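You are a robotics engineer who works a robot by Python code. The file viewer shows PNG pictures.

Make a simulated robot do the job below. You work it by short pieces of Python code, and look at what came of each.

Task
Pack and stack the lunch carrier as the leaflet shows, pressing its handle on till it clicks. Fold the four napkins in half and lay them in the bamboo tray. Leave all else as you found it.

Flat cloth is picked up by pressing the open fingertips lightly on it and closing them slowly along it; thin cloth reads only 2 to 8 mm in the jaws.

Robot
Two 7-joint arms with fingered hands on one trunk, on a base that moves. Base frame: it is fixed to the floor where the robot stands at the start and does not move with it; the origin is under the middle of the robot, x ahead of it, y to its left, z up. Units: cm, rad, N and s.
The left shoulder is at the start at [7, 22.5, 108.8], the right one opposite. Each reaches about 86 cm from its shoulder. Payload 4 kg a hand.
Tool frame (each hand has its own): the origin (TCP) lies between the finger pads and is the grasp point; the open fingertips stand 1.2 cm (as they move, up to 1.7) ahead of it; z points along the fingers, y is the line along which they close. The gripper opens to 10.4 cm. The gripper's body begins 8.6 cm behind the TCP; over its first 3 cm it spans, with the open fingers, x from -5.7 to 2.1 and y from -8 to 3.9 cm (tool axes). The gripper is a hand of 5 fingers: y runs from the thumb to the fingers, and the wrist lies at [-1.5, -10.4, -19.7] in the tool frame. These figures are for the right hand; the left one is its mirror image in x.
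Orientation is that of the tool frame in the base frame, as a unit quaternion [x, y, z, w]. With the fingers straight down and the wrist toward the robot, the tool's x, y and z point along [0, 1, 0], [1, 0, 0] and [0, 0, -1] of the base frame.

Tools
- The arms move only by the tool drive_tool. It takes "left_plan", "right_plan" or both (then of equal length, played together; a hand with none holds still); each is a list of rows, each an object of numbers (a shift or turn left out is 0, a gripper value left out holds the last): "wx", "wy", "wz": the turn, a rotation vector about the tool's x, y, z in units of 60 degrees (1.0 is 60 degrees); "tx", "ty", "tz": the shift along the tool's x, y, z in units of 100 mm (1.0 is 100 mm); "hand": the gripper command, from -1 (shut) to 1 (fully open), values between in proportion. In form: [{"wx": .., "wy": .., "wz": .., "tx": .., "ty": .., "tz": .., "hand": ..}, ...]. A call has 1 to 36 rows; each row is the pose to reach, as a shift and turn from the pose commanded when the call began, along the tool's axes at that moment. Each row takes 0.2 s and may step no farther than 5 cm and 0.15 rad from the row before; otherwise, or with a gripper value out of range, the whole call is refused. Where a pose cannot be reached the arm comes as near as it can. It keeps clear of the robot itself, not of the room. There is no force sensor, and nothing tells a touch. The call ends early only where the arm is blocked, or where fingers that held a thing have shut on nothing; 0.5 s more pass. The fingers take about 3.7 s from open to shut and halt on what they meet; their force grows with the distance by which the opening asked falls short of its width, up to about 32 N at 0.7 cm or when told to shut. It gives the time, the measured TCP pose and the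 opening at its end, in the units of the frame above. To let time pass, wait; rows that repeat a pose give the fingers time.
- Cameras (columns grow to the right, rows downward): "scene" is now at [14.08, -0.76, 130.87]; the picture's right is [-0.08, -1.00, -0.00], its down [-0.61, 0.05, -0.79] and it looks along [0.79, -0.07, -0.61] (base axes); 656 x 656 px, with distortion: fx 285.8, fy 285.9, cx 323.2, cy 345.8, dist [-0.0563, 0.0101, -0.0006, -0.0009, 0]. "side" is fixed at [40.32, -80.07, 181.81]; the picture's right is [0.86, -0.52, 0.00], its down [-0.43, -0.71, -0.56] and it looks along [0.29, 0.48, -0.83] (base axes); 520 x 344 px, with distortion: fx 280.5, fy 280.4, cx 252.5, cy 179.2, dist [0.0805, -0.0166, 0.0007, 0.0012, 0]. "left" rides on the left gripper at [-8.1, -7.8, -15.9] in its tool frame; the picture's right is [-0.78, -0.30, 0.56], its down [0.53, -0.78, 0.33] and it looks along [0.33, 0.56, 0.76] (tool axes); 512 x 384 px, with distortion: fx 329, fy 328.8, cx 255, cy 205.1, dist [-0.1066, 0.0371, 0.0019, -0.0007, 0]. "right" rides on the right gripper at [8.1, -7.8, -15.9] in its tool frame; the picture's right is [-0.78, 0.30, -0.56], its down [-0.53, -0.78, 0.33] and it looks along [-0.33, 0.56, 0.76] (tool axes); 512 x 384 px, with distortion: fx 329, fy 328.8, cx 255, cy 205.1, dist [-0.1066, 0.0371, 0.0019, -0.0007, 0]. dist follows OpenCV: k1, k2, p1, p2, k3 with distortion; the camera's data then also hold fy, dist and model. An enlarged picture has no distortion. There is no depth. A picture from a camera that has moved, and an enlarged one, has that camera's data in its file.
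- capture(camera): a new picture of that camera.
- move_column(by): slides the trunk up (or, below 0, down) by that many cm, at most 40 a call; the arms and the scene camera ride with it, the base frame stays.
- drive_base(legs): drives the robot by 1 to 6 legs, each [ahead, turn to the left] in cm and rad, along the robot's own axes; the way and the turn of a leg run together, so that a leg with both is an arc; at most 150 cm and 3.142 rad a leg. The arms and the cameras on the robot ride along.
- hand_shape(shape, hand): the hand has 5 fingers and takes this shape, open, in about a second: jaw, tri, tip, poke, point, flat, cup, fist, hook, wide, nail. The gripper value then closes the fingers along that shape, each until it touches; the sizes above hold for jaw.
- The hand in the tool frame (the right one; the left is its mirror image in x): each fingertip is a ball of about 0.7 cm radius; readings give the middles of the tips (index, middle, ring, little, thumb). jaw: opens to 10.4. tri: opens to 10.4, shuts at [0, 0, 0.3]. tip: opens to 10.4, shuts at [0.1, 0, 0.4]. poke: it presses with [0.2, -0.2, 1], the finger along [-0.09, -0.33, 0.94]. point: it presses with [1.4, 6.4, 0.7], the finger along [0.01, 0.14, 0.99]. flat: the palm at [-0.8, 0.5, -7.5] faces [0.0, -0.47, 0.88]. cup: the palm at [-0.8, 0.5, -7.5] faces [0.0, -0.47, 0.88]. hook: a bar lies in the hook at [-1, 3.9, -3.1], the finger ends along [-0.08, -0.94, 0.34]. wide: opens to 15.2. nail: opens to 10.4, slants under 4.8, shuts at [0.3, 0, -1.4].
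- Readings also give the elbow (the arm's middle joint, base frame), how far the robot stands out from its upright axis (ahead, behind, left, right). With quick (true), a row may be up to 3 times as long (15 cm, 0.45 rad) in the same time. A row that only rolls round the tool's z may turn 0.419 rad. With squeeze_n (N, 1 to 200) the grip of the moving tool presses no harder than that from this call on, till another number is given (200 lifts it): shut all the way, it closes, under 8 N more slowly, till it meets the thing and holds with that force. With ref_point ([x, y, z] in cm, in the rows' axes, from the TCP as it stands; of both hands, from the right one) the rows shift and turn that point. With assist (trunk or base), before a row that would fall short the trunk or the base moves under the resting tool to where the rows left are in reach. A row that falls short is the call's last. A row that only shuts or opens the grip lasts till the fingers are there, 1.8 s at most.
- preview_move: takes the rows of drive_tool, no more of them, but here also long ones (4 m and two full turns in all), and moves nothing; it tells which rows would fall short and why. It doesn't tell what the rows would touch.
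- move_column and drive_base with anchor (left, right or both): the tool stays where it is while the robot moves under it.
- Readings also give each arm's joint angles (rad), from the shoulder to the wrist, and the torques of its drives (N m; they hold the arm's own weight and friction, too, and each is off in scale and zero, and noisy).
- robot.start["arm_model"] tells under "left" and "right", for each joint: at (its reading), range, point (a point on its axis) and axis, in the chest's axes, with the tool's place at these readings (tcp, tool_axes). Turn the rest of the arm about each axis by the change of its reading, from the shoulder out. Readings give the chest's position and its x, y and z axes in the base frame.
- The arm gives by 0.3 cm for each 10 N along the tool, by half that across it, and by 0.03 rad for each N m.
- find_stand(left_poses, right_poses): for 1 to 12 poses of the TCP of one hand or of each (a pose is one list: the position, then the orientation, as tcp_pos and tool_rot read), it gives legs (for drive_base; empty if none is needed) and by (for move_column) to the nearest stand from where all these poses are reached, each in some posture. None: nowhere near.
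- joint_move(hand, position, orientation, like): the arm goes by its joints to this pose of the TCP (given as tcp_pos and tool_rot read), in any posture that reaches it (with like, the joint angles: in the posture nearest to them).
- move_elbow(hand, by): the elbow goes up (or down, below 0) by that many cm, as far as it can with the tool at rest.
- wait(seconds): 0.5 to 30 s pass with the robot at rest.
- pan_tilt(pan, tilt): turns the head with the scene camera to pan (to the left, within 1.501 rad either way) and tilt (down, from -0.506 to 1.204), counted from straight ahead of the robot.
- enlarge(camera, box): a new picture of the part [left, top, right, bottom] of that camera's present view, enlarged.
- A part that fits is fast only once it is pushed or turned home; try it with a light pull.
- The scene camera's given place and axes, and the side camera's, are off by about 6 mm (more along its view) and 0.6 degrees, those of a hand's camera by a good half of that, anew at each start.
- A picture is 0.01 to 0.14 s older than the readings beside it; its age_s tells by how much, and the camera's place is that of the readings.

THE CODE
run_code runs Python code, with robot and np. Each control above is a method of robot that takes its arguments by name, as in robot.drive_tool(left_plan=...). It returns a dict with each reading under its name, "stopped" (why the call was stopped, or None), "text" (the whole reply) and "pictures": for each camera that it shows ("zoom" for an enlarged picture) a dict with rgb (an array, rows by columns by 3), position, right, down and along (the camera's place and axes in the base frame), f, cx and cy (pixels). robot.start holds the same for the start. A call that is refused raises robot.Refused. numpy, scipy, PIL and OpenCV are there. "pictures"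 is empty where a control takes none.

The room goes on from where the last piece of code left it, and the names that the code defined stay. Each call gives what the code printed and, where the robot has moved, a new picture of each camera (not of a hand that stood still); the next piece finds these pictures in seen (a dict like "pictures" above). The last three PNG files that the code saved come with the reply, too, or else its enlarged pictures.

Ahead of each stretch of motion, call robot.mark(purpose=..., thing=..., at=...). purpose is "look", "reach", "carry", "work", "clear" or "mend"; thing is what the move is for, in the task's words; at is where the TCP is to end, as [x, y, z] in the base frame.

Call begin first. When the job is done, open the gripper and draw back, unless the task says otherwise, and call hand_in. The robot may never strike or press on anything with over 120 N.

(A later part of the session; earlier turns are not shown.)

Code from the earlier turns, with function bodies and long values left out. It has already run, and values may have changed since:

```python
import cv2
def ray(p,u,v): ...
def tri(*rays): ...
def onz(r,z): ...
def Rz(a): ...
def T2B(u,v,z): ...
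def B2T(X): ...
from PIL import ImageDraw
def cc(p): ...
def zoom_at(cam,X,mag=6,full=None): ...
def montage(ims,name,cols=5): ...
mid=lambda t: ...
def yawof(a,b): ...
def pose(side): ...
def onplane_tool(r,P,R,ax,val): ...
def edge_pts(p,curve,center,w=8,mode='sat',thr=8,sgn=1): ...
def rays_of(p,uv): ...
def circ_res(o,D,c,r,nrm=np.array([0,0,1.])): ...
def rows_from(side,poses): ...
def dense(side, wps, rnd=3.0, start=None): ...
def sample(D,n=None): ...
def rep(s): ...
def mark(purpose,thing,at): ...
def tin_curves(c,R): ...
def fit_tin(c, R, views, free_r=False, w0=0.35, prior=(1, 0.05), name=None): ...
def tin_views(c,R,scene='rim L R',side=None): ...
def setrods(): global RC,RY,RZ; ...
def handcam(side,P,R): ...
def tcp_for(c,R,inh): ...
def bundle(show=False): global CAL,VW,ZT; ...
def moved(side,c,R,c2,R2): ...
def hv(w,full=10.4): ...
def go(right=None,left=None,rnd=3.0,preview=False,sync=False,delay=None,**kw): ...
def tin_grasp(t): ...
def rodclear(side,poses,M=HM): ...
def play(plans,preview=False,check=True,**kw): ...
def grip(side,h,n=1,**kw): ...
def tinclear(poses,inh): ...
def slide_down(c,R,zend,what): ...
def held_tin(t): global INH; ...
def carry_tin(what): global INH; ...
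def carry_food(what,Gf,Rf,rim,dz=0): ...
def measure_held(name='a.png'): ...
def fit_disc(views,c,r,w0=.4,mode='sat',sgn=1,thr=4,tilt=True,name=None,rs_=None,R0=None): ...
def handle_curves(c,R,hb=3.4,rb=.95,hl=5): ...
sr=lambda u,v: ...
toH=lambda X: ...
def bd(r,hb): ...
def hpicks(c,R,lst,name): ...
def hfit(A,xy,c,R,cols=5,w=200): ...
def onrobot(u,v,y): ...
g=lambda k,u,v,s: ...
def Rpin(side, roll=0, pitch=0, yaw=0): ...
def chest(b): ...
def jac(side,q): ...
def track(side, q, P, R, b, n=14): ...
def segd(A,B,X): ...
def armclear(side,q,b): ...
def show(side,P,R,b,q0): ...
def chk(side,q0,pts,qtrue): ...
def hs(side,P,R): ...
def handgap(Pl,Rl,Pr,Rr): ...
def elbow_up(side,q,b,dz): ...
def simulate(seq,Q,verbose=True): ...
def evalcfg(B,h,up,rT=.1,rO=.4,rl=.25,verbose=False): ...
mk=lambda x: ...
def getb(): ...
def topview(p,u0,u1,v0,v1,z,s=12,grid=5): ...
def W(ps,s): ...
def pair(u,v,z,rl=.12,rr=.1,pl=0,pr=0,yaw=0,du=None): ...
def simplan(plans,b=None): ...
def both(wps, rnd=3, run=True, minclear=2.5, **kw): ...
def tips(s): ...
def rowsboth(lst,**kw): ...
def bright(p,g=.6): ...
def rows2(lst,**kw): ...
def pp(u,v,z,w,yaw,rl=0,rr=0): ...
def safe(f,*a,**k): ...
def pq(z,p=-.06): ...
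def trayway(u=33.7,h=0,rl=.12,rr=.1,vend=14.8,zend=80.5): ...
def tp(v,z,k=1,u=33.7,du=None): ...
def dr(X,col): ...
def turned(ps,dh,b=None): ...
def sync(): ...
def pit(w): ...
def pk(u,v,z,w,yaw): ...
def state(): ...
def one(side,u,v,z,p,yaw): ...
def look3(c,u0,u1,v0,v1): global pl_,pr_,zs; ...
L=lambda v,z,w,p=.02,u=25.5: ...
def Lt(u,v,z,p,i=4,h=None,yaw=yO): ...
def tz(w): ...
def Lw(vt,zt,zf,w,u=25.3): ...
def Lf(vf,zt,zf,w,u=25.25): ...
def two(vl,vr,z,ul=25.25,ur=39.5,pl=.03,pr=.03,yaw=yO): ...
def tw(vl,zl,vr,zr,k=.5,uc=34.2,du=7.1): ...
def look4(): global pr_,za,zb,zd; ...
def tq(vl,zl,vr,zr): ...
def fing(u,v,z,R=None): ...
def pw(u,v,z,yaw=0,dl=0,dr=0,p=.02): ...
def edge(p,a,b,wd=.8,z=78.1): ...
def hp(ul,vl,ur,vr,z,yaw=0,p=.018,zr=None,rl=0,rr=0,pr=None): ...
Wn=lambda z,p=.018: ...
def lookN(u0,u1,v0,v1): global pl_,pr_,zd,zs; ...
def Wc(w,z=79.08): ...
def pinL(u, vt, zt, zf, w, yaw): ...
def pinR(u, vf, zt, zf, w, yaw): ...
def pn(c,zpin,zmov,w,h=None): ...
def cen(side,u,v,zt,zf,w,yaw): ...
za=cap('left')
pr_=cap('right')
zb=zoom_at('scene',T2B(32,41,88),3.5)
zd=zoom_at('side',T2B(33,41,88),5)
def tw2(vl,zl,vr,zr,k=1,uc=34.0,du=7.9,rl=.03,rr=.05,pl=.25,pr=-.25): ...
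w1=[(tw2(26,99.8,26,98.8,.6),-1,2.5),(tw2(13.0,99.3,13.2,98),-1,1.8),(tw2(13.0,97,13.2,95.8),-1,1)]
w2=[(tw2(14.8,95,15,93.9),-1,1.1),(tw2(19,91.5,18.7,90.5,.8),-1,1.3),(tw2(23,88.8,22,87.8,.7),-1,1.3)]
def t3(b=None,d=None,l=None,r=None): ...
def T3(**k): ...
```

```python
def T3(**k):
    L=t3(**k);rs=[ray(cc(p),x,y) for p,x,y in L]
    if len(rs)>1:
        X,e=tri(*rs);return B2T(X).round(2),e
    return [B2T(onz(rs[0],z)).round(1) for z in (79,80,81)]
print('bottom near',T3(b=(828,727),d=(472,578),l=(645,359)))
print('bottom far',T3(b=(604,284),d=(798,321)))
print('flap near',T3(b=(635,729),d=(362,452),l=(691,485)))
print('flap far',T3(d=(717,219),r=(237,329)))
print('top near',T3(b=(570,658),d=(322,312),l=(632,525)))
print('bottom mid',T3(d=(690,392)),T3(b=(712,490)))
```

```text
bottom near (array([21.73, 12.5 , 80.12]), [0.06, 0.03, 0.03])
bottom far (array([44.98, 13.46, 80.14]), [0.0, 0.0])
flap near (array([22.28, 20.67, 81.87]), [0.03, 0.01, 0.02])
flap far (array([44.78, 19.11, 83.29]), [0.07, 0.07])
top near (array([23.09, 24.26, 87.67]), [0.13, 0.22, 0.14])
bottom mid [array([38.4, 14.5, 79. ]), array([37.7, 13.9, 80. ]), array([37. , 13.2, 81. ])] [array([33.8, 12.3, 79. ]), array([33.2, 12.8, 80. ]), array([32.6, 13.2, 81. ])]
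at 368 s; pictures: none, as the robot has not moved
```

```python
mark('work','fold white napkin in half',T2B(26.1,12.3,88.3))
w3=[(tw2(18,89,18,88),-1,1.3),(tw2(12.3,88.3,13.3,87.2),-1,1.1)]
safe(both,w3,rnd=2)
look4();state()
```

```text
sim left clear 26.8 margin (0.15, 2) j6min 0.53 err 0.0 q [ 1.11 -0.25 -1.62  1.06  1.3  -0.53 -0.24]
  sim right clear 6.3 margin (0.78, 6) j6min 1.13 err 0.0 q [ 1.23  0.75 -1.46  1.07  1.81 -1.23 -1.46]
  hand gap 5.4
left t 370.8 at [87.46 -5.97 88.18] err [ 0.086  0.037 -0.12 ] rot err [ 0.003 -0.002  0.   ] open 0.65 q [1.107, -0.253, -1.614, 1.056, 1.3, -0.534, -0.244] chest z 124.4
right t 370.8 at [102.45  -1.74  87.19] err [-0.07  -0.097 -0.01 ] rot err [ 0.001  0.003 -0.009] open 0.57 q [1.218, 0.752, -1.433, 1.075, 1.791, -1.239, -1.45] chest z 124.4
left open 0.65 tcp [26.23 12.32 88.18] tips [[25.67, 11.37, 88.05], [27.33, 11.29, 88.19], [26.14, 12.73, 88.01]] tq [11.3  -6.51  5.19 -2.98  0.24  0.54  0.  ]
right open 0.57 tcp [41.78 13.22 87.19] tips [[41.2, 13.79, 86.62], [42.88, 14.08, 86.7], [41.78, 12.71, 87.24]] tq [ 8.58  2.05  2.35 -2.21  0.5  -0.38  0.05]
at 371 s; pictures: scene, right, left, side, l.png, b.png, d.png
```

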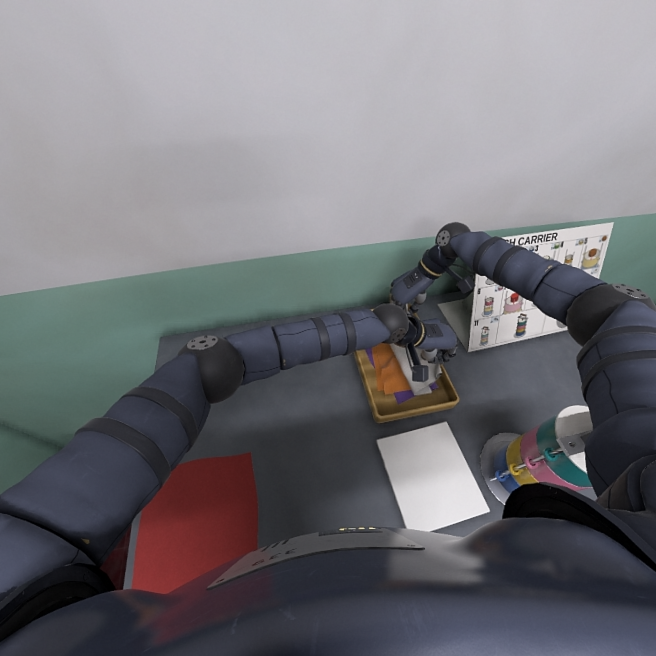

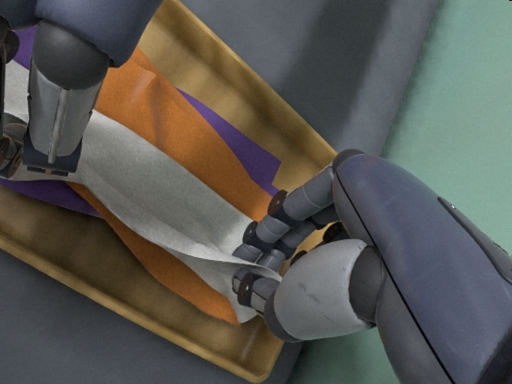

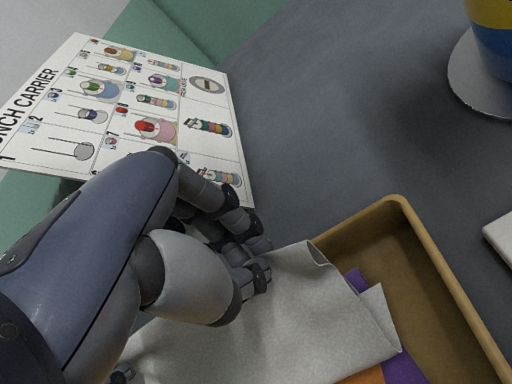

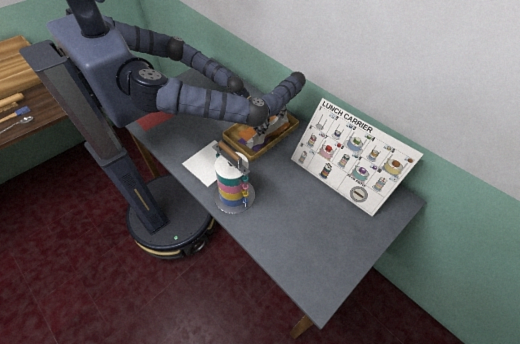

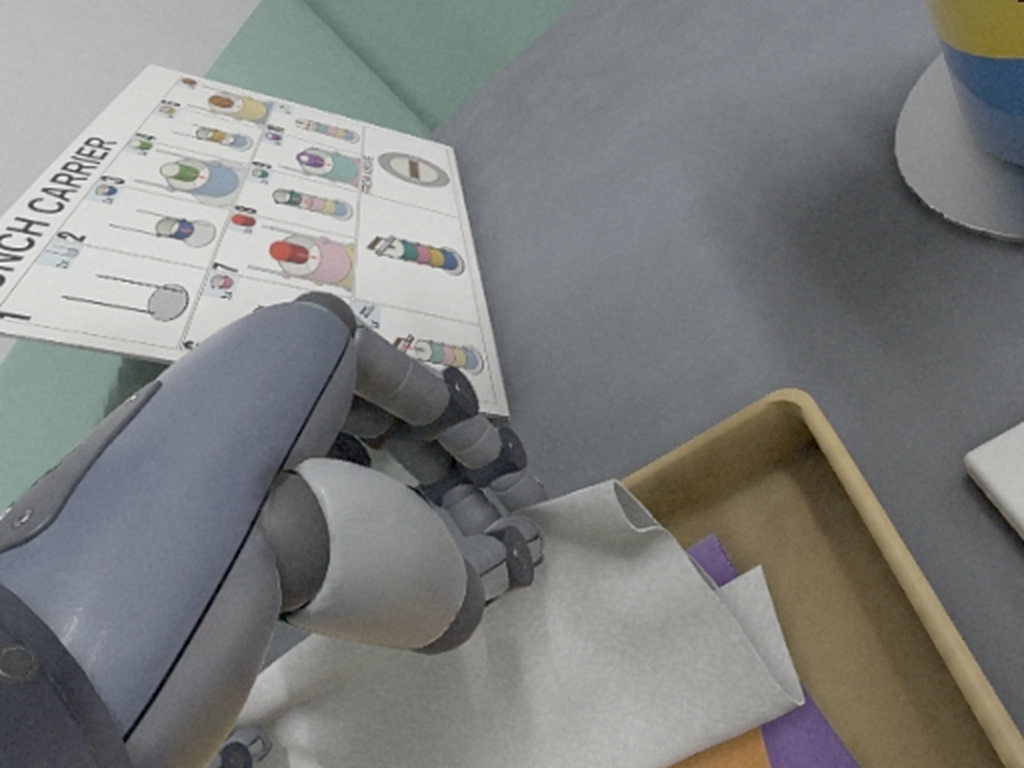

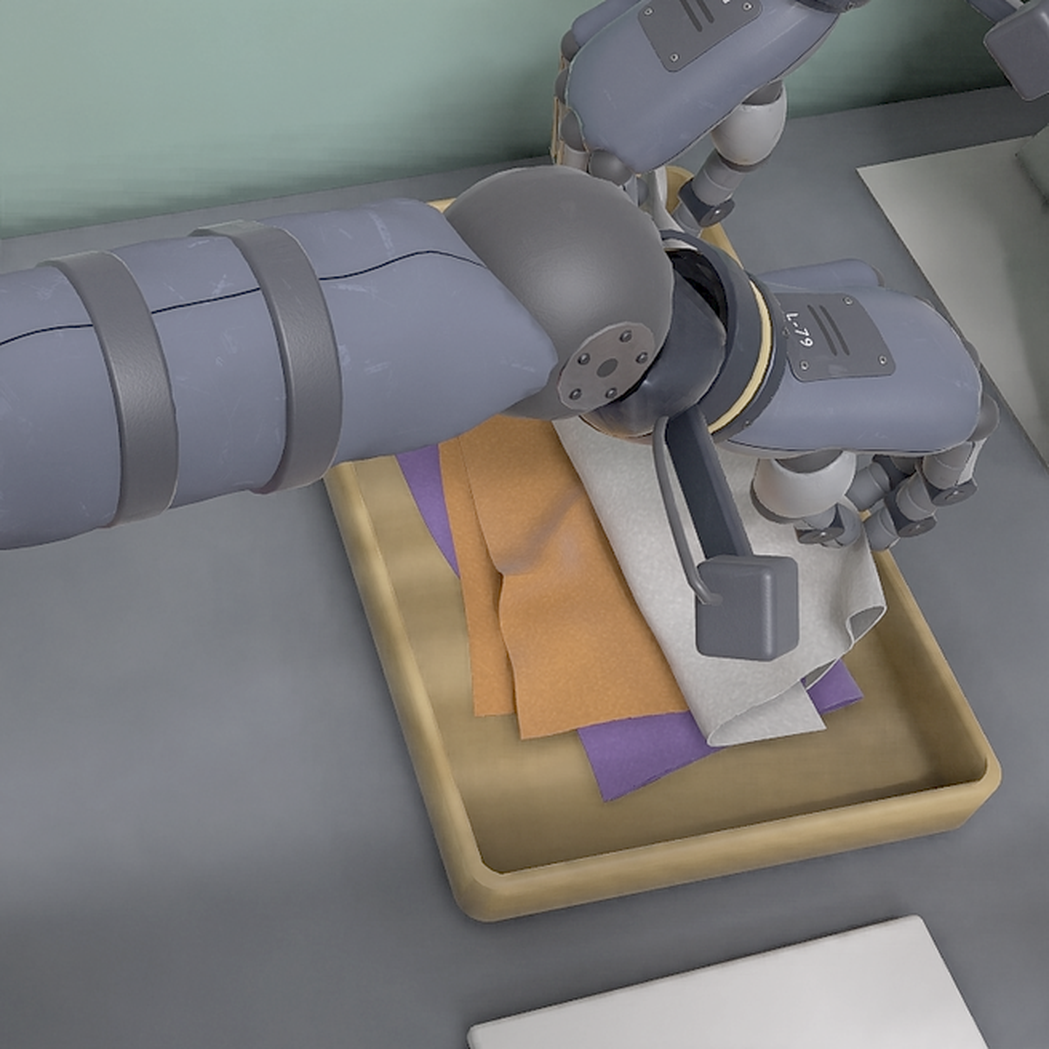

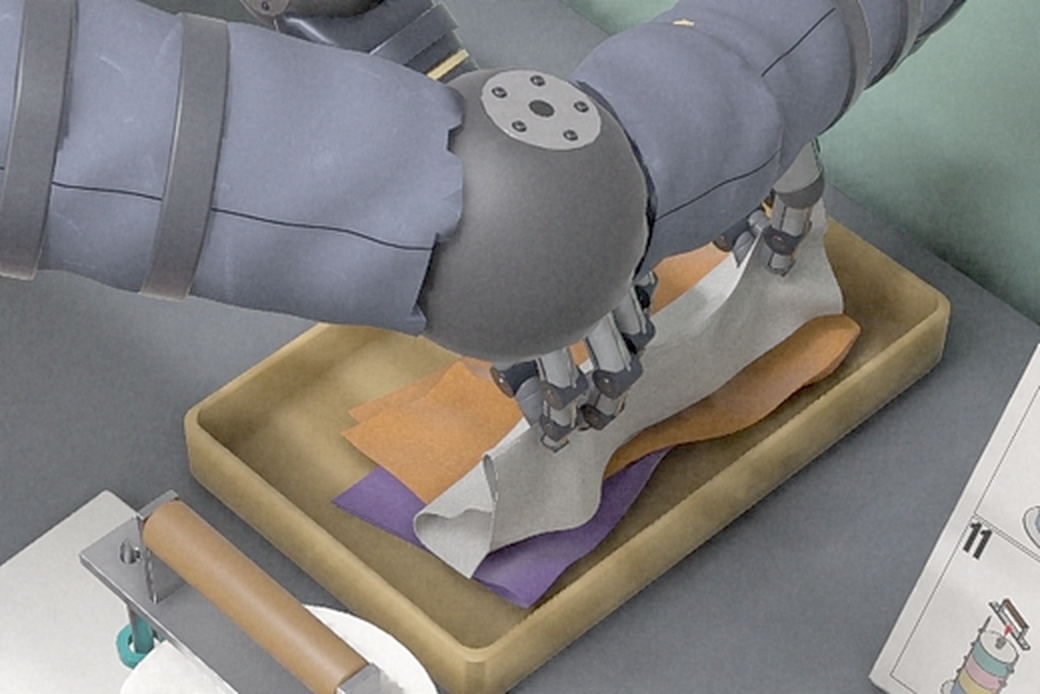

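```python
print('bottom near',T3(b=(826,728),d=(472,577),l=(761,566)))
print('flap near',T3(b=(803,685),d=(488,557),l=(717,589)))
print('flap far',T3(d=(843,312),r=(240,323)))
print('top near',T3(b=(886,606),d=(488,456),l=(616,481)))
print('loop near',T3(b=(708,741),d=(415,520),l=(804,703)))
for z in(81,82,83): print(z,[B2T(onz(ray(cc(zd),x/2,y/2),z)).round(1) for x,y in((560,532),(598,508),(603,475),(690,405),(760,355),(810,320))])
```

```text
bottom near (array([21.69, 12.53, 80.14]), [0.06, 0.09, 0.05])
flap near (array([23.29, 12.8 , 80.36]), [0.2, 0.23, 0.1])
flap far (array([45.22, 10.84, 82.57]), [0.11, 0.11])
top near (array([22.68, 12.37, 87.9 ]), [0.01, 0.0, 0.01])
loop near (array([22.2 , 17.13, 79.86]), [0.1, 0.16, 0.1])
81 [array([26.2, 11.2, 81. ]), array([28.5, 11. , 81. ]), array([30.1, 12.3, 81. ]), array([36.4, 12.6, 81. ]), array([41.3, 12.6, 81. ]), array([44.8, 12.6, 81. ])]
82 [array([25.6, 10.6, 82. ]), array([27.9, 10.4, 82. ]), array([29.5, 11.7, 82. ]), array([35.7, 12. , 82. ]), array([40.5, 12. , 82. ]), array([44. , 11.9, 82. ])]
83 [array([24.9, 10. , 83. ]), array([27.2,  9.8, 83. ]), array([28.8, 11.1, 83. ]), array([34.9, 11.4, 83. ]), array([39.7, 11.4, 83. ]), array([43.2, 11.3, 83. ])]
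at 371 s; pictures: none, as the robot has not moved
```

```python
mark('work','fold white napkin in half',T2B(25.6,17.1,82.6))
U=33.5
w4=[(tw2(11.2,88.7,13.3,86.9,uc=U),-1,.8),(tw2(12.6,88.0,13.7,86.1,uc=U),-1,.8),(tw2(14.4,86.4,14.7,85.1,uc=U),-1,.9),(tw2(16,84.5,15.7,83.9,uc=U),-1,.9),(tw2(17.1,82.6,16.6,82.7,uc=U),-1,.8)]
safe(both,w4,rnd=.8)
look4();state()
```

```text
sim left clear 25.5 margin (0.13, 2) j6min 0.48 err 0.0 q [ 1.01 -0.13 -1.64  1.11  1.42 -0.48 -0.49]
  sim right clear 5.3 margin (0.76, 6) j6min 1.12 err 0.0 q [ 1.15  0.69 -1.46  1.08  1.75 -1.12 -1.36]
  hand gap 5.0
left t 373.7 at [85.85 -1.37 82.45] err [ 0.028  0.064 -0.15 ] rot err [ 0.001 -0.002  0.002] open 0.65 q [0.977, -0.127, -1.59, 1.107, 1.374, -0.517, -0.499] chest z 124.41
right t 373.7 at [101.26   1.4   82.65] err [-0.091 -0.078 -0.05 ] rot err [0.001 0.004 0.002] open 0.57 q [1.161, 0.696, -1.48, 1.075, 1.77, -1.114, -1.363] chest z 124.41
left open 0.65 tcp [25.64 17.16 82.45] tips [[25.03, 16.25, 82.32], [26.68, 16.06, 82.46], [25.59, 17.57, 82.28]] tq [10.74 -6.34  4.51 -2.48  0.45  0.24  0.09]
right open 0.57 tcp [41.29 16.54 82.65] tips [[40.75, 17.14, 82.08], [42.44, 17.35, 82.15], [41.26, 16.03, 82.7]] tq [ 7.81  1.61  2.37 -2.6   0.48 -0.25 -0.01]
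at 374 s; pictures: scene, right, left, side, l.png, b.png, d.png
```

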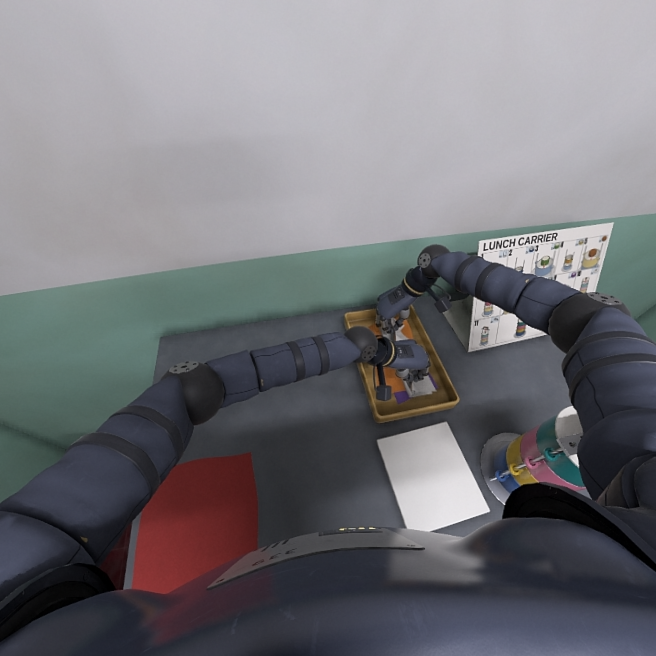

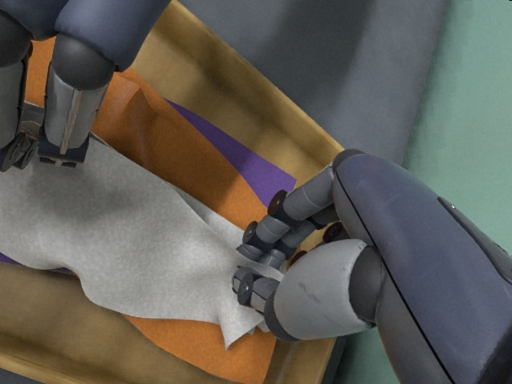

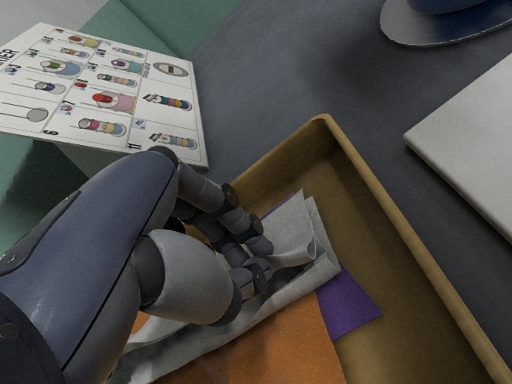

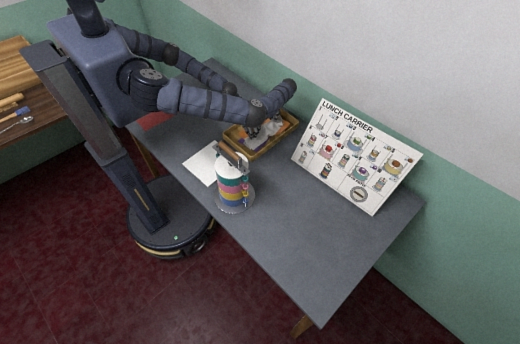

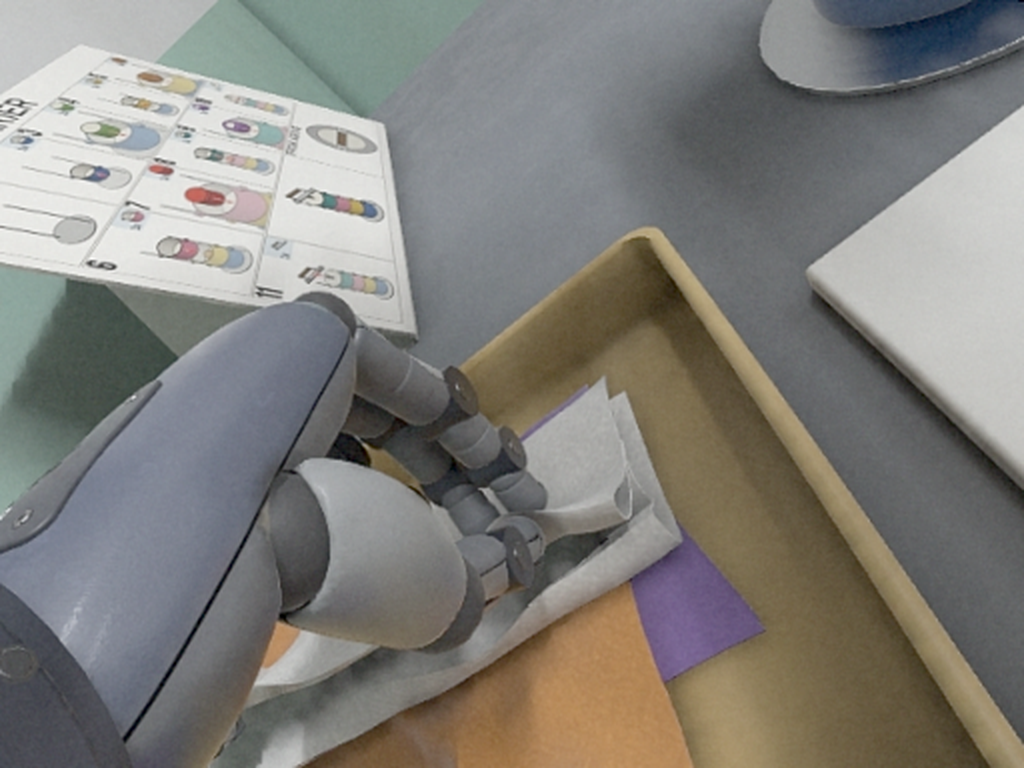

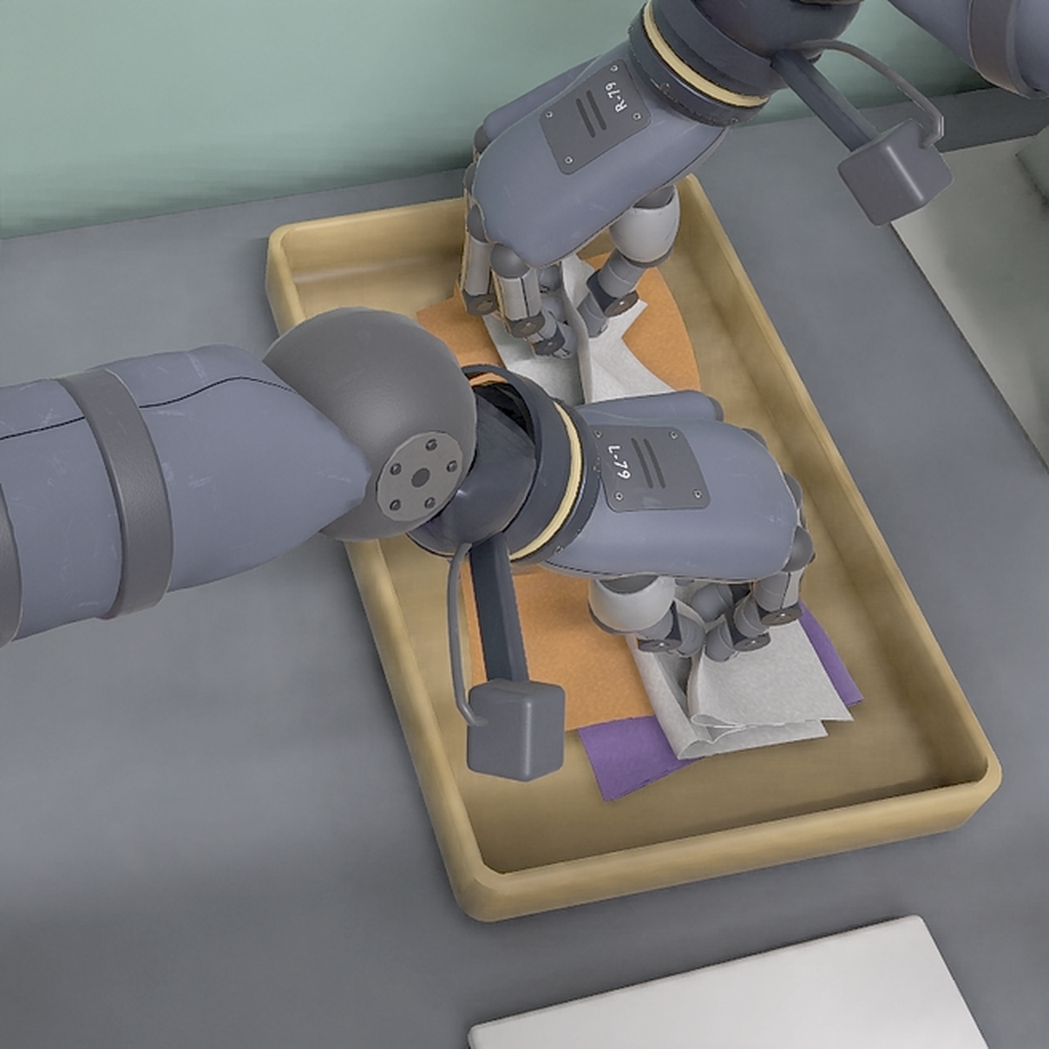

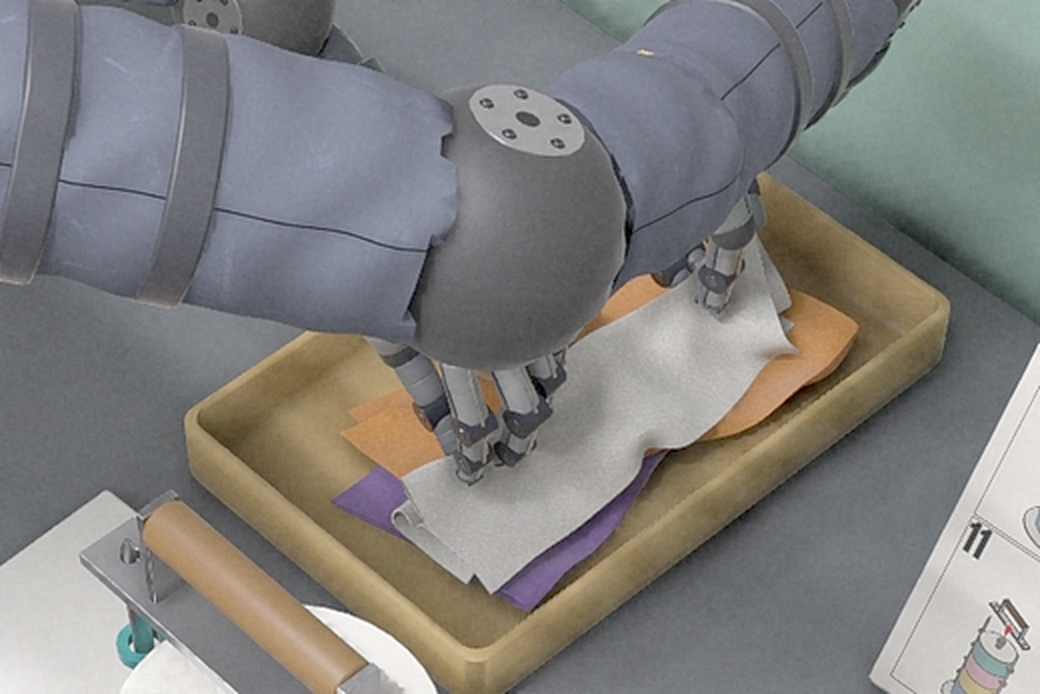

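```python
z1=zoom_at('scene',T2B(23,16,81),12);z2=zoom_at('left',T2B(24,17,81),3);z3=zoom_at('side',T2B(44,16,81),10);z4=zoom_at('scene',T2B(42,17,82),10);z5=zoom_at('side',T2B(23,16,81),10);z6=zoom_at('right',T2B(39,18,81),2.2)
def R(p,w=700,h=600): return cv2.resize(bright(p)['rgb'] if isinstance(bright(p),dict) else bright(p),(w,int(w*p['rgb'].shape[0]/p['rgb'].shape[1])),interpolation=cv2.INTER_CUBIC)
from PIL import Image
Image.fromarray(np.hstack([R(z1),R(z4)])).save('a.png')
Image.fromarray(np.hstack([R(z2),R(z6)])).save('b2.png')
Image.fromarray(np.hstack([R(z5),R(z3)])).save('c.png')
print('flap near',T3(b=(853,720),d=(492,594),l=(605,376)))
print('bottom near',T3(b=(827,735),d=(468,583),l=(624,392)))
print('flap far',T3(b=(647,303),d=(797,351),r=(226,349)))
print('fold near',T3(b=(678,757),d=(393,517),l=(682,542)))
```

```text
flap near (array([21.85, 11.26, 79.99]), [0.06, 0.02, 0.05])
bottom near (array([21.46, 12.51, 79.98]), [0.07, 0.04, 0.05])
flap far (array([43.31, 12.03, 80.31]), [0.09, 0.05, 0.12])
fold near (array([21.96, 18.36, 79.3 ]), [0.04, 0.09, 0.06])
at 374 s; pictures: a.png, b2.png, c.png
```

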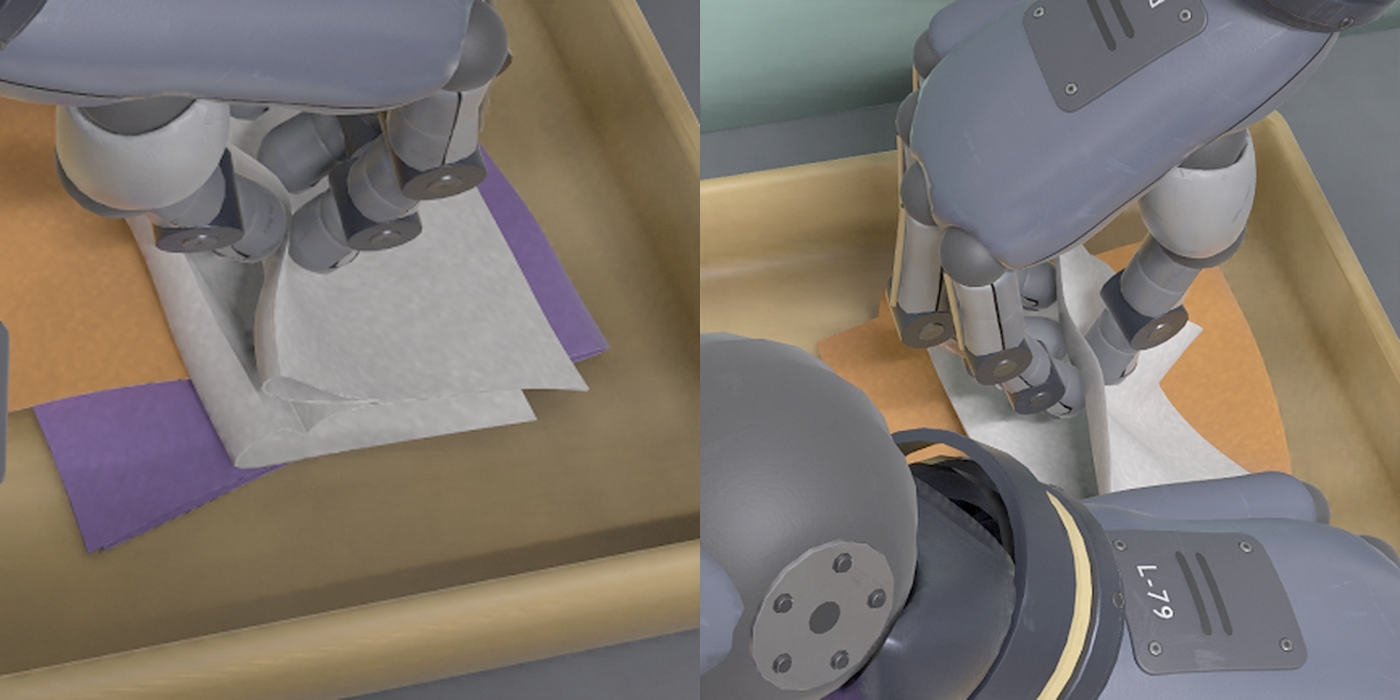

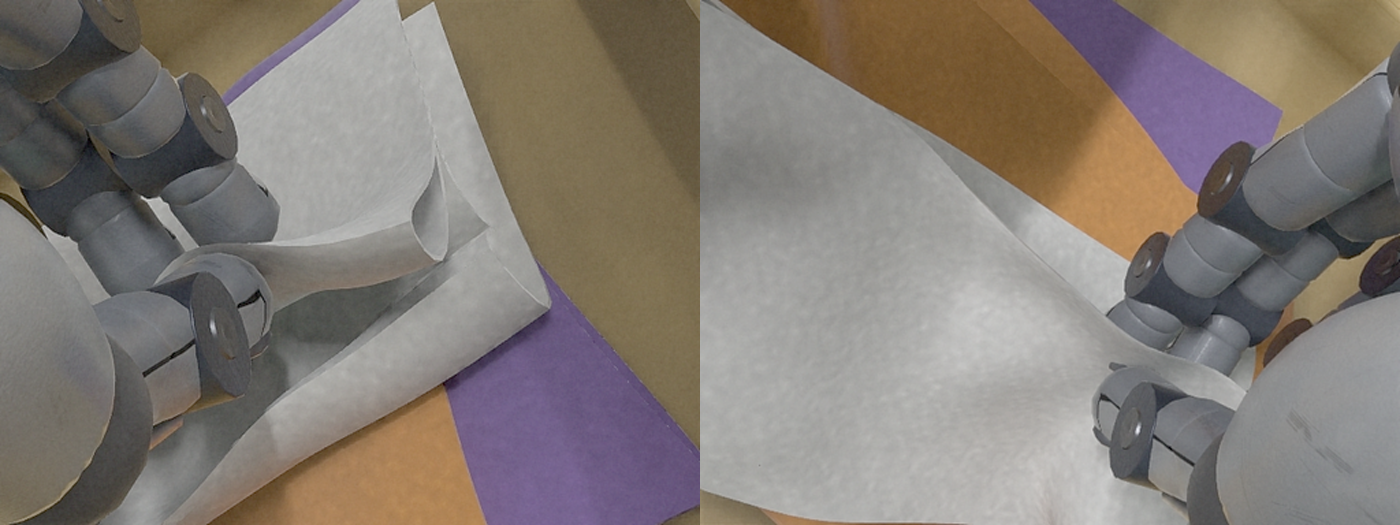

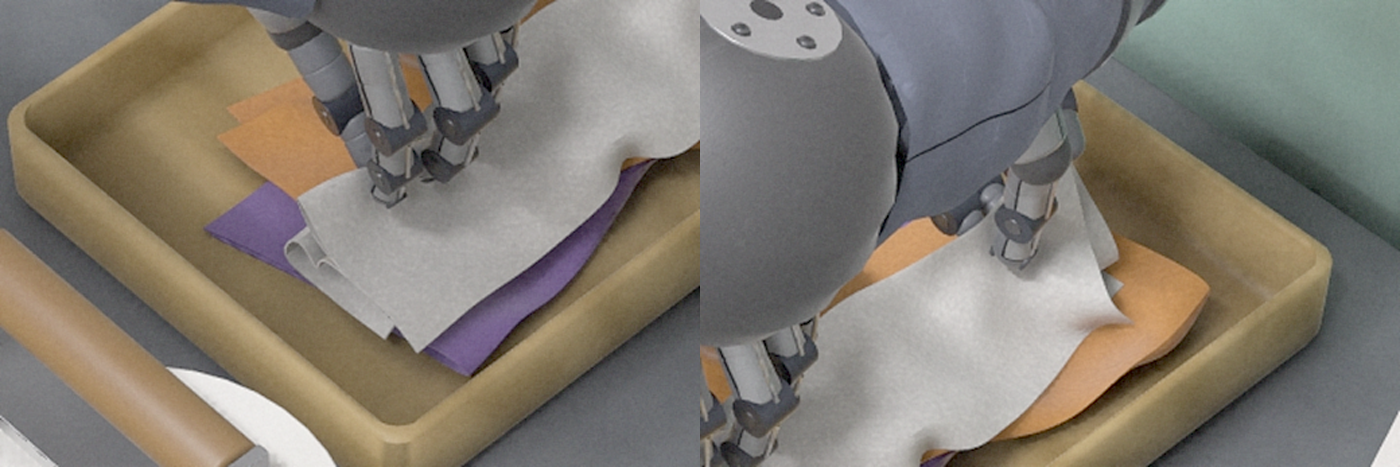

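```python
ims=[topview(bright(p),14,54,22,34,81.75,s=30,grid=1)[0] for p in (zb,za,pr_,zd)]
montage(ims,'t.png',4)
```

```text
at 374 s; pictures: t.png
```

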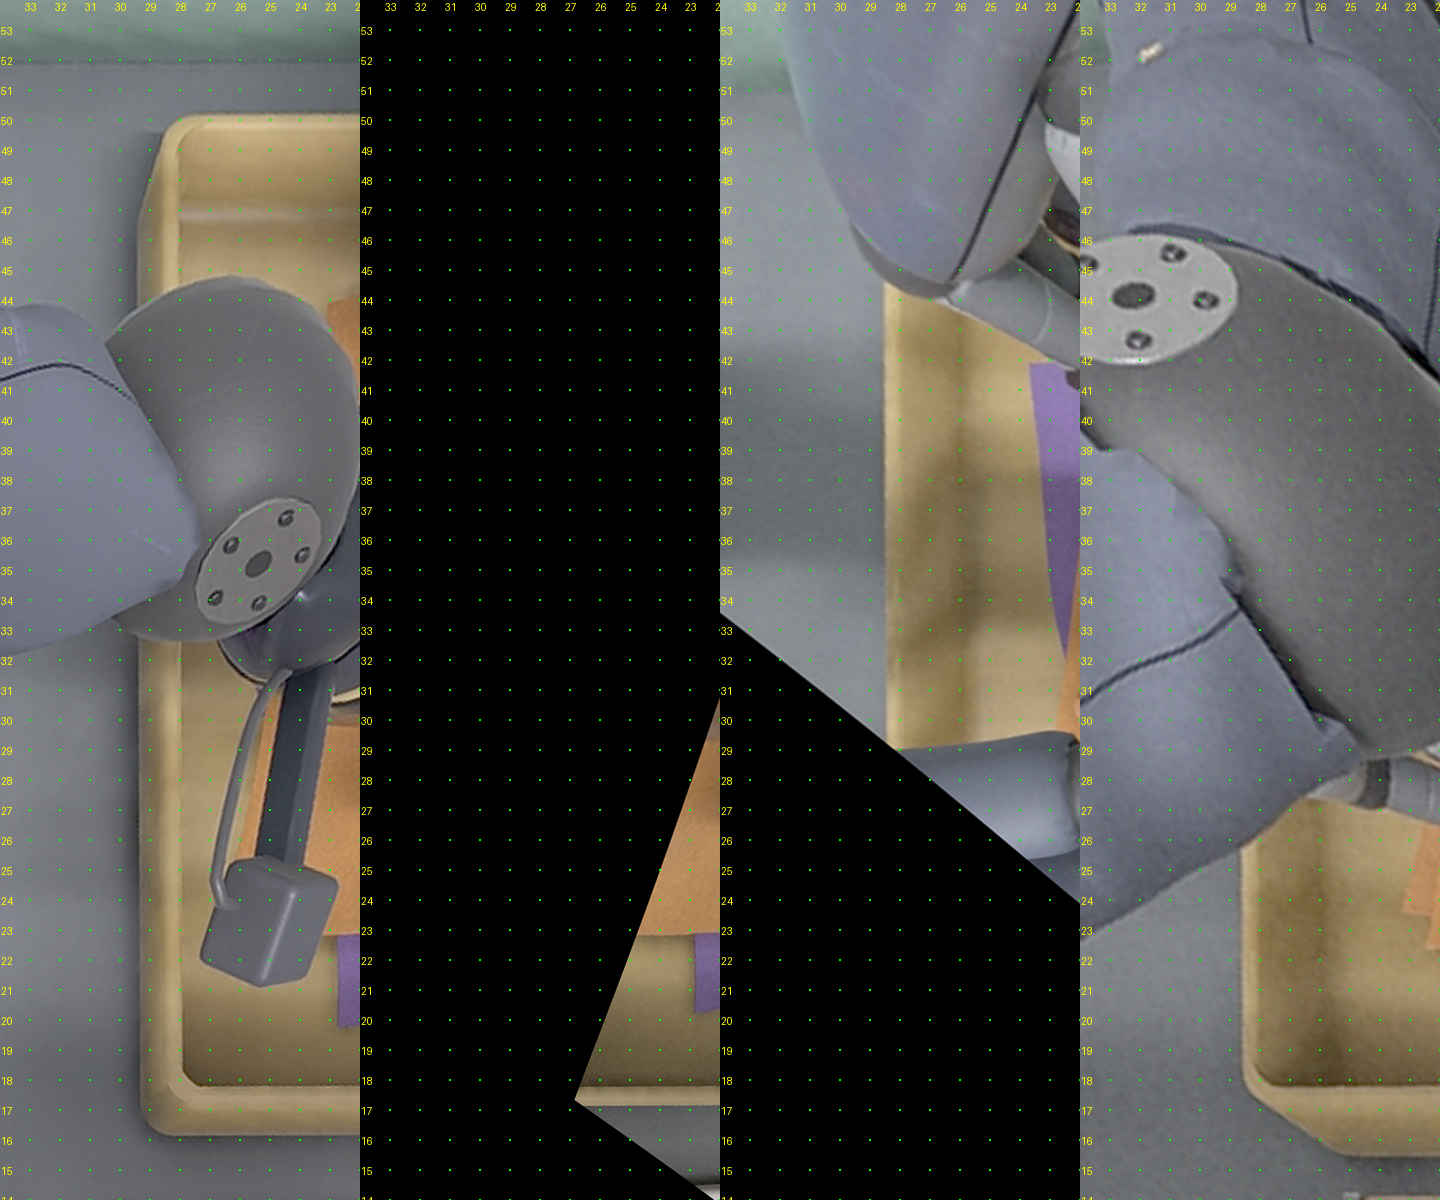

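```python
import time
class Rod:
    def __init__(s,X,c=1.0,mu=.8,muc=.8,floor=None,selfc=True):
        s.X=np.array(X,float);s.V=np.zeros_like(s.X);s.ds=.5;s.kb=981*c**3/s.ds**2;s.mu=mu;s.muc=muc;s.selfc=selfc
        s.floor=floor or (lambda v: np.where(v>28.3,78.0,np.interp(v,[8,10,12,16,22,25.5,26.5],[78.5,78.6,80,80.2,79.5,79.1,78.5])));s.n=0
    def step(s,dt,pins,balls=()):
        X,V=s.X,s.V;F=np.zeros_like(X);F[:,1]-=981;F-=4*V
        e=np.diff(X,axis=0);l=np.hypot(e[:,0],e[:,1]);t=e/l[:,None];dv=np.diff(V,axis=0)
        f=(6e6*(l-s.ds)+300*(dv*t).sum(1))[:,None]*t;F[:-1]+=f;F[1:]-=f
        n=np.c_[-t[:,1],t[:,0]];th=np.arctan2(t[:-1,0]*t[1:,1]-t[:-1,1]*t[1:,0],(t[:-1]*t[1:]).sum(1));om=(dv*n).sum(1)/l
        M=s.kb*(th+.004*np.diff(om));Q=np.zeros(len(l));Q[:-1]+=M;Q[1:]-=M;g=(Q/l)[:,None]*n;F[1:]+=g;F[:-1]-=g
        C=[]
        h=s.floor(X[:,0]);sl=np.clip((s.floor(X[:,0]+.02)-h)/.02,-1.5,1.5);nn=np.c_[-sl,np.ones(len(X))];nn/=np.hypot(nn[:,0],nn[:,1])[:,None]
        C.append(((h+.08-X[:,1])*nn[:,1],nn,np.zeros(2),s.mu))
        for vw in(28.25,7.9):
            d=X-np.c_[np.full(len(X),vw),np.minimum(X[:,1],81.45)];r=np.hypot(d[:,0],d[:,1])+1e-9
            if r.min()<.45: C.append((.42-r,d/r[:,None],np.zeros(2),s.mu))
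        for P,Pv,mu in balls:
            d=X-P;r=np.hypot(d[:,0],d[:,1])+1e-9;C.append((.78-r,d/r[:,None],Pv,mu))
        fr=[]
        for pen,nn,Pv,mu in C:
            i=np.nonzero(pen>0)[0]
            if len(i):
                fn=np.maximum(1e6*pen[i]-600*((V[i]-Pv)*nn[i]).sum(1),0);F[i]+=fn[:,None]*nn[i];fr.append((i,fn*mu,nn[i],Pv))
        sc=None
        if s.selfc:
            if s.n%40==0:
                D=np.linalg.norm(X[:,None]-(X[:-1]+X[1:])[None]/2,axis=2);I,J=np.nonzero(D<.9);k=abs(I-J-.5)>2;s.I,s.J=I[k],J[k]
            if len(s.I):
                I,J=s.I,s.J;a=np.clip(((X[I]-X[J])*t[J]).sum(1)/l[J],0,1);d=X[I]-X[J]-a[:,None]*e[J];r=np.hypot(d[:,0],d[:,1])+1e-9;k=r<.22
                if k.any():
                    I,J,a,nn=I[k],J[k],a[k][:,None],d[k]/r[k][:,None];fn=3e5*(.22-r[k]);ff=fn[:,None]*nn
                    np.add.at(F,I,ff);np.add.at(F,J,-ff*(1-a));np.add.at(F,J+1,-ff*a);sc=(I,J,a,nn,fn)
        V+=F*dt
        if sc:
            I,J,a,nn,fn=sc;tt=np.c_[-nn[:,1],nn[:,0]];vt=((V[I]-V[J]*(1-a)-V[J+1]*a)*tt).sum(1);p=np.clip(vt*.25,-s.muc*fn*dt,s.muc*fn*dt)[:,None]*tt
            np.add.at(V,I,-p);np.add.at(V,J,p*(1-a));np.add.at(V,J+1,p*a)
        for i,fm,nn,Pv in fr:
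            tt=np.c_[-nn[:,1],nn[:,0]];vt=((V[i]-Pv)*tt).sum(1);V[i]-=np.clip(vt,-fm*dt,fm*dt)[:,None]*tt
        for i,P in pins: V[i]=(P-X[i])/dt
        X+=V*dt;s.n+=1
    def run(s,path,idx,speed=9,settle=.25,dt=2.5e-4,snap=None):
        # path of (v,z,ang); pinned nodes idx lie along the hand's axis from the TCP
        out=[]
        for a,b in zip(path[:-1],path[1:]):
            a=np.array(a,float);b=np.array(b,float);n=int(max(np.hypot(*(b-a)[:2]),abs(b[2]-a[2])*4,.3)/speed/dt)
            for k in range(n):
                p=a+(b-a)*(k+1)/n;d=np.array([np.sin(p[2]),-np.cos(p[2])]);s.step(dt,[(i,p[:2]+d*o) for i,o in idx])
            out.append(s.X.copy())
        for k in range(int(settle/dt)): s.step(dt,[(i,p[:2]+d*o) for i,o in idx])
        out[-1]=s.X.copy();return out
def draw(groups,fn,v0=5,v1=47,z0=77,z1=99,sc=16):
    ims=[]
    for name,shapes in groups:
        im=Image.new('RGB',(int((v1-v0)*sc),int((z1-z0)*sc)),'white');d=ImageDraw.Draw(im);P=lambda X:[((v1-x)*sc,(z1-z)*sc) for x,z in X]
        for v in range(v0,v1): d.line(P([(v,z0),(v,z1)]),fill=(200,200,200) if v%5==0 else (240,240,240))
        for z in range(z0,z1): d.line(P([(v0,z),(v1,z)]),fill=(200,200,200) if z%5==0 else (240,240,240))
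        for v in range(v0+(-v0)%5,v1,5): d.text(P([(v,z0+.8)])[0],str(v),fill='black')
        vs=np.arange(v0,v1,.1);d.line(P(zip(vs,Rod([[0,0]]).floor(vs))),fill='brown');d.line(P([(28.25,78),(28.25,81.75)]),fill='brown',width=int(.6*sc));d.line(P([(7.9,78),(7.9,81.75)]),fill='brown',width=int(.6*sc))
        for k,X in enumerate(shapes): d.line(P(X),fill=(0,0,255) if k==len(shapes)-1 else (255-40*(k%4),120+30*(k%4),60),width=2 if k==len(shapes)-1 else 1)
        d.text((4,4),name,fill='black');ims.append(im)
    montage(ims,fn,2)
def hang(L,v,z): return np.c_[np.full(int(L*2)+1,v)+.001*np.arange(int(L*2)+1),z-.5*np.arange(int(L*2)+1)]
t0=time.time();G=[]
for c,mu in((1,.8),(1.3,.5),(.8,.5),(1.3,1)):
    r=Rod(hang(16,27.2,95),c=c,mu=mu,selfc=False)
    sh=r.run([(27.2,95,0),(30,94.2,0),(33,92.2,0),(35,89,0),(36,85,0),(37.5,81.5,0)],[(0,0),(1,.5)])
    G.append((f'c {c} mu {mu} tip {r.X[-1].round(1)}',sh))
draw(G,'g.png');print(time.time()-t0)
```

```text
6.192209243774414
at 374 s; pictures: g.png
```

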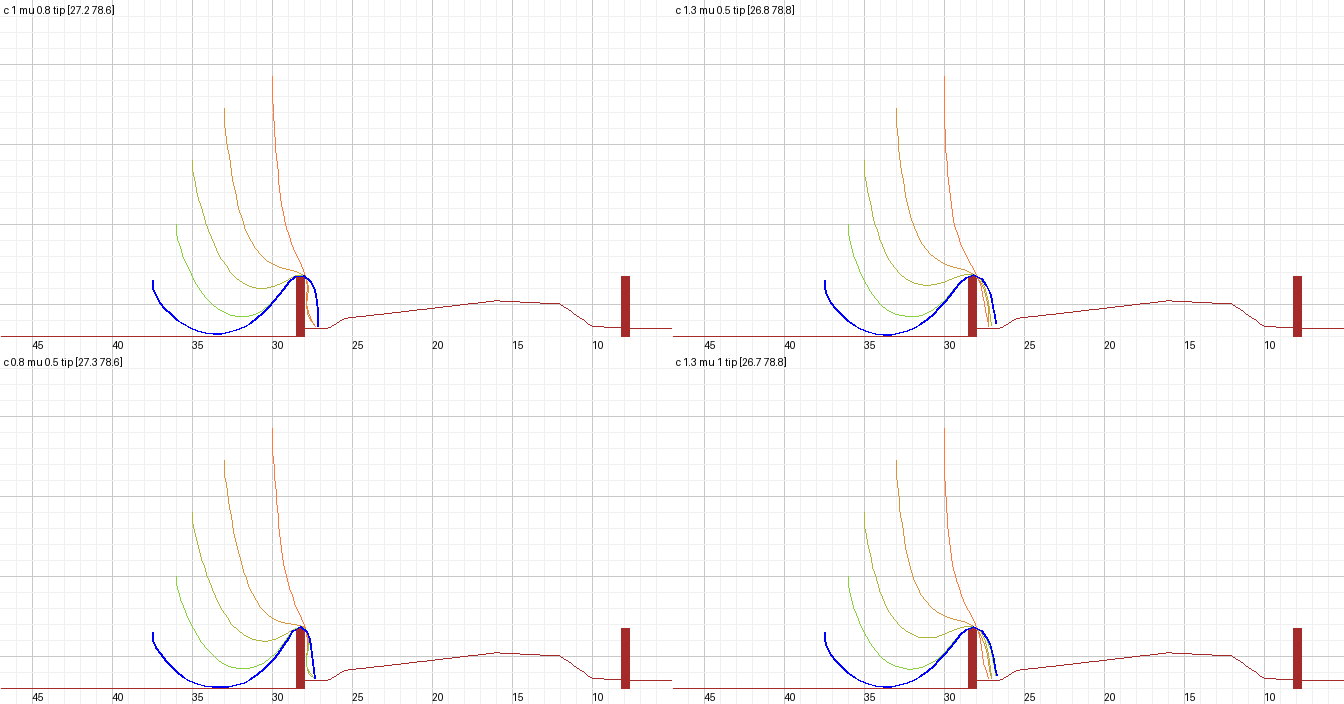

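```python
def run2(s,path,idx,speed=8,settle=.2,dt=2.5e-4,balls=None):
    out=[]
    def pins(p):
        d=np.array([np.sin(p[2]),-np.cos(p[2])]);n=np.array([-d[1],d[0]]);return [(i,p[:2]+d*o+n*l) for i,o,l in idx]
    for a,b in zip(path[:-1],path[1:]):
        a=np.array(a,float);b=np.array(b,float);n=int(max(np.hypot(*(b-a)[:2]),abs(b[2]-a[2])*4,.3)/speed/dt)
        for k in range(n): s.step(dt,pins(a+(b-a)*(k+1)/n))
        out.append(s.X.copy())
    for k in range(int(settle/dt)): s.step(dt,pins(np.array(path[-1],float)))
    out[-1]=s.X.copy();return out
def hang2(Ll,Lr,v,z):
    nl,nr=int(Ll*2),int(Lr*2)
    X=[(v+.15,z+.5-.5*k) for k in range(nl,0,-1)]+[(v,z+.48)]+[(v-.15,z+.5-.5*k) for k in range(1,nr+1)]
    return X,[(nl-2,.5,.15),(nl-1,0,.15),(nl+1,0,-.15),(nl+2,.5,-.15)]
t0=time.time();G=[]
for c,mu in((.8,.8),(1.1,.8),(1.5,.8),(2,.8)):
    X,idx=hang2(16.5,7.5,13,97);r=Rod(X,c=c,mu=mu,muc=mu)
    s1=run2(r,[(13,97,0),(13,96.8,-.25),(14.8,95,-.25),(19,91.5,-.25),(23,88.65,-.25)],idx)[-1]
    s2=run2(r,[(23,88.65,-.25),(18,89,-.25),(12.3,88.2,-.25)],idx)[-1]
    s3=run2(r,[(12.3,88.2,-.25),(11.2,88.6,-.25),(12.6,87.9,-.25),(14.4,86.3,-.25),(16,84.4,-.25),(17.16,82.45,-.25)],idx)[-1]
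    G.append((f'c {c} edge {s1[0].round(1)} flap {s1[-1].round(1)} | loop {s2[:,0].max():.1f} flap {s2[-1].round(1)} | C {s3[:22,0].max():.1f} flap {s3[-1].round(1)}',[s1,s2,s3]))
draw(G,'g.png',5,32,77,92,26);print(time.time()-t0)
```

```text
16.991461753845215
at 374 s; pictures: g.png
```

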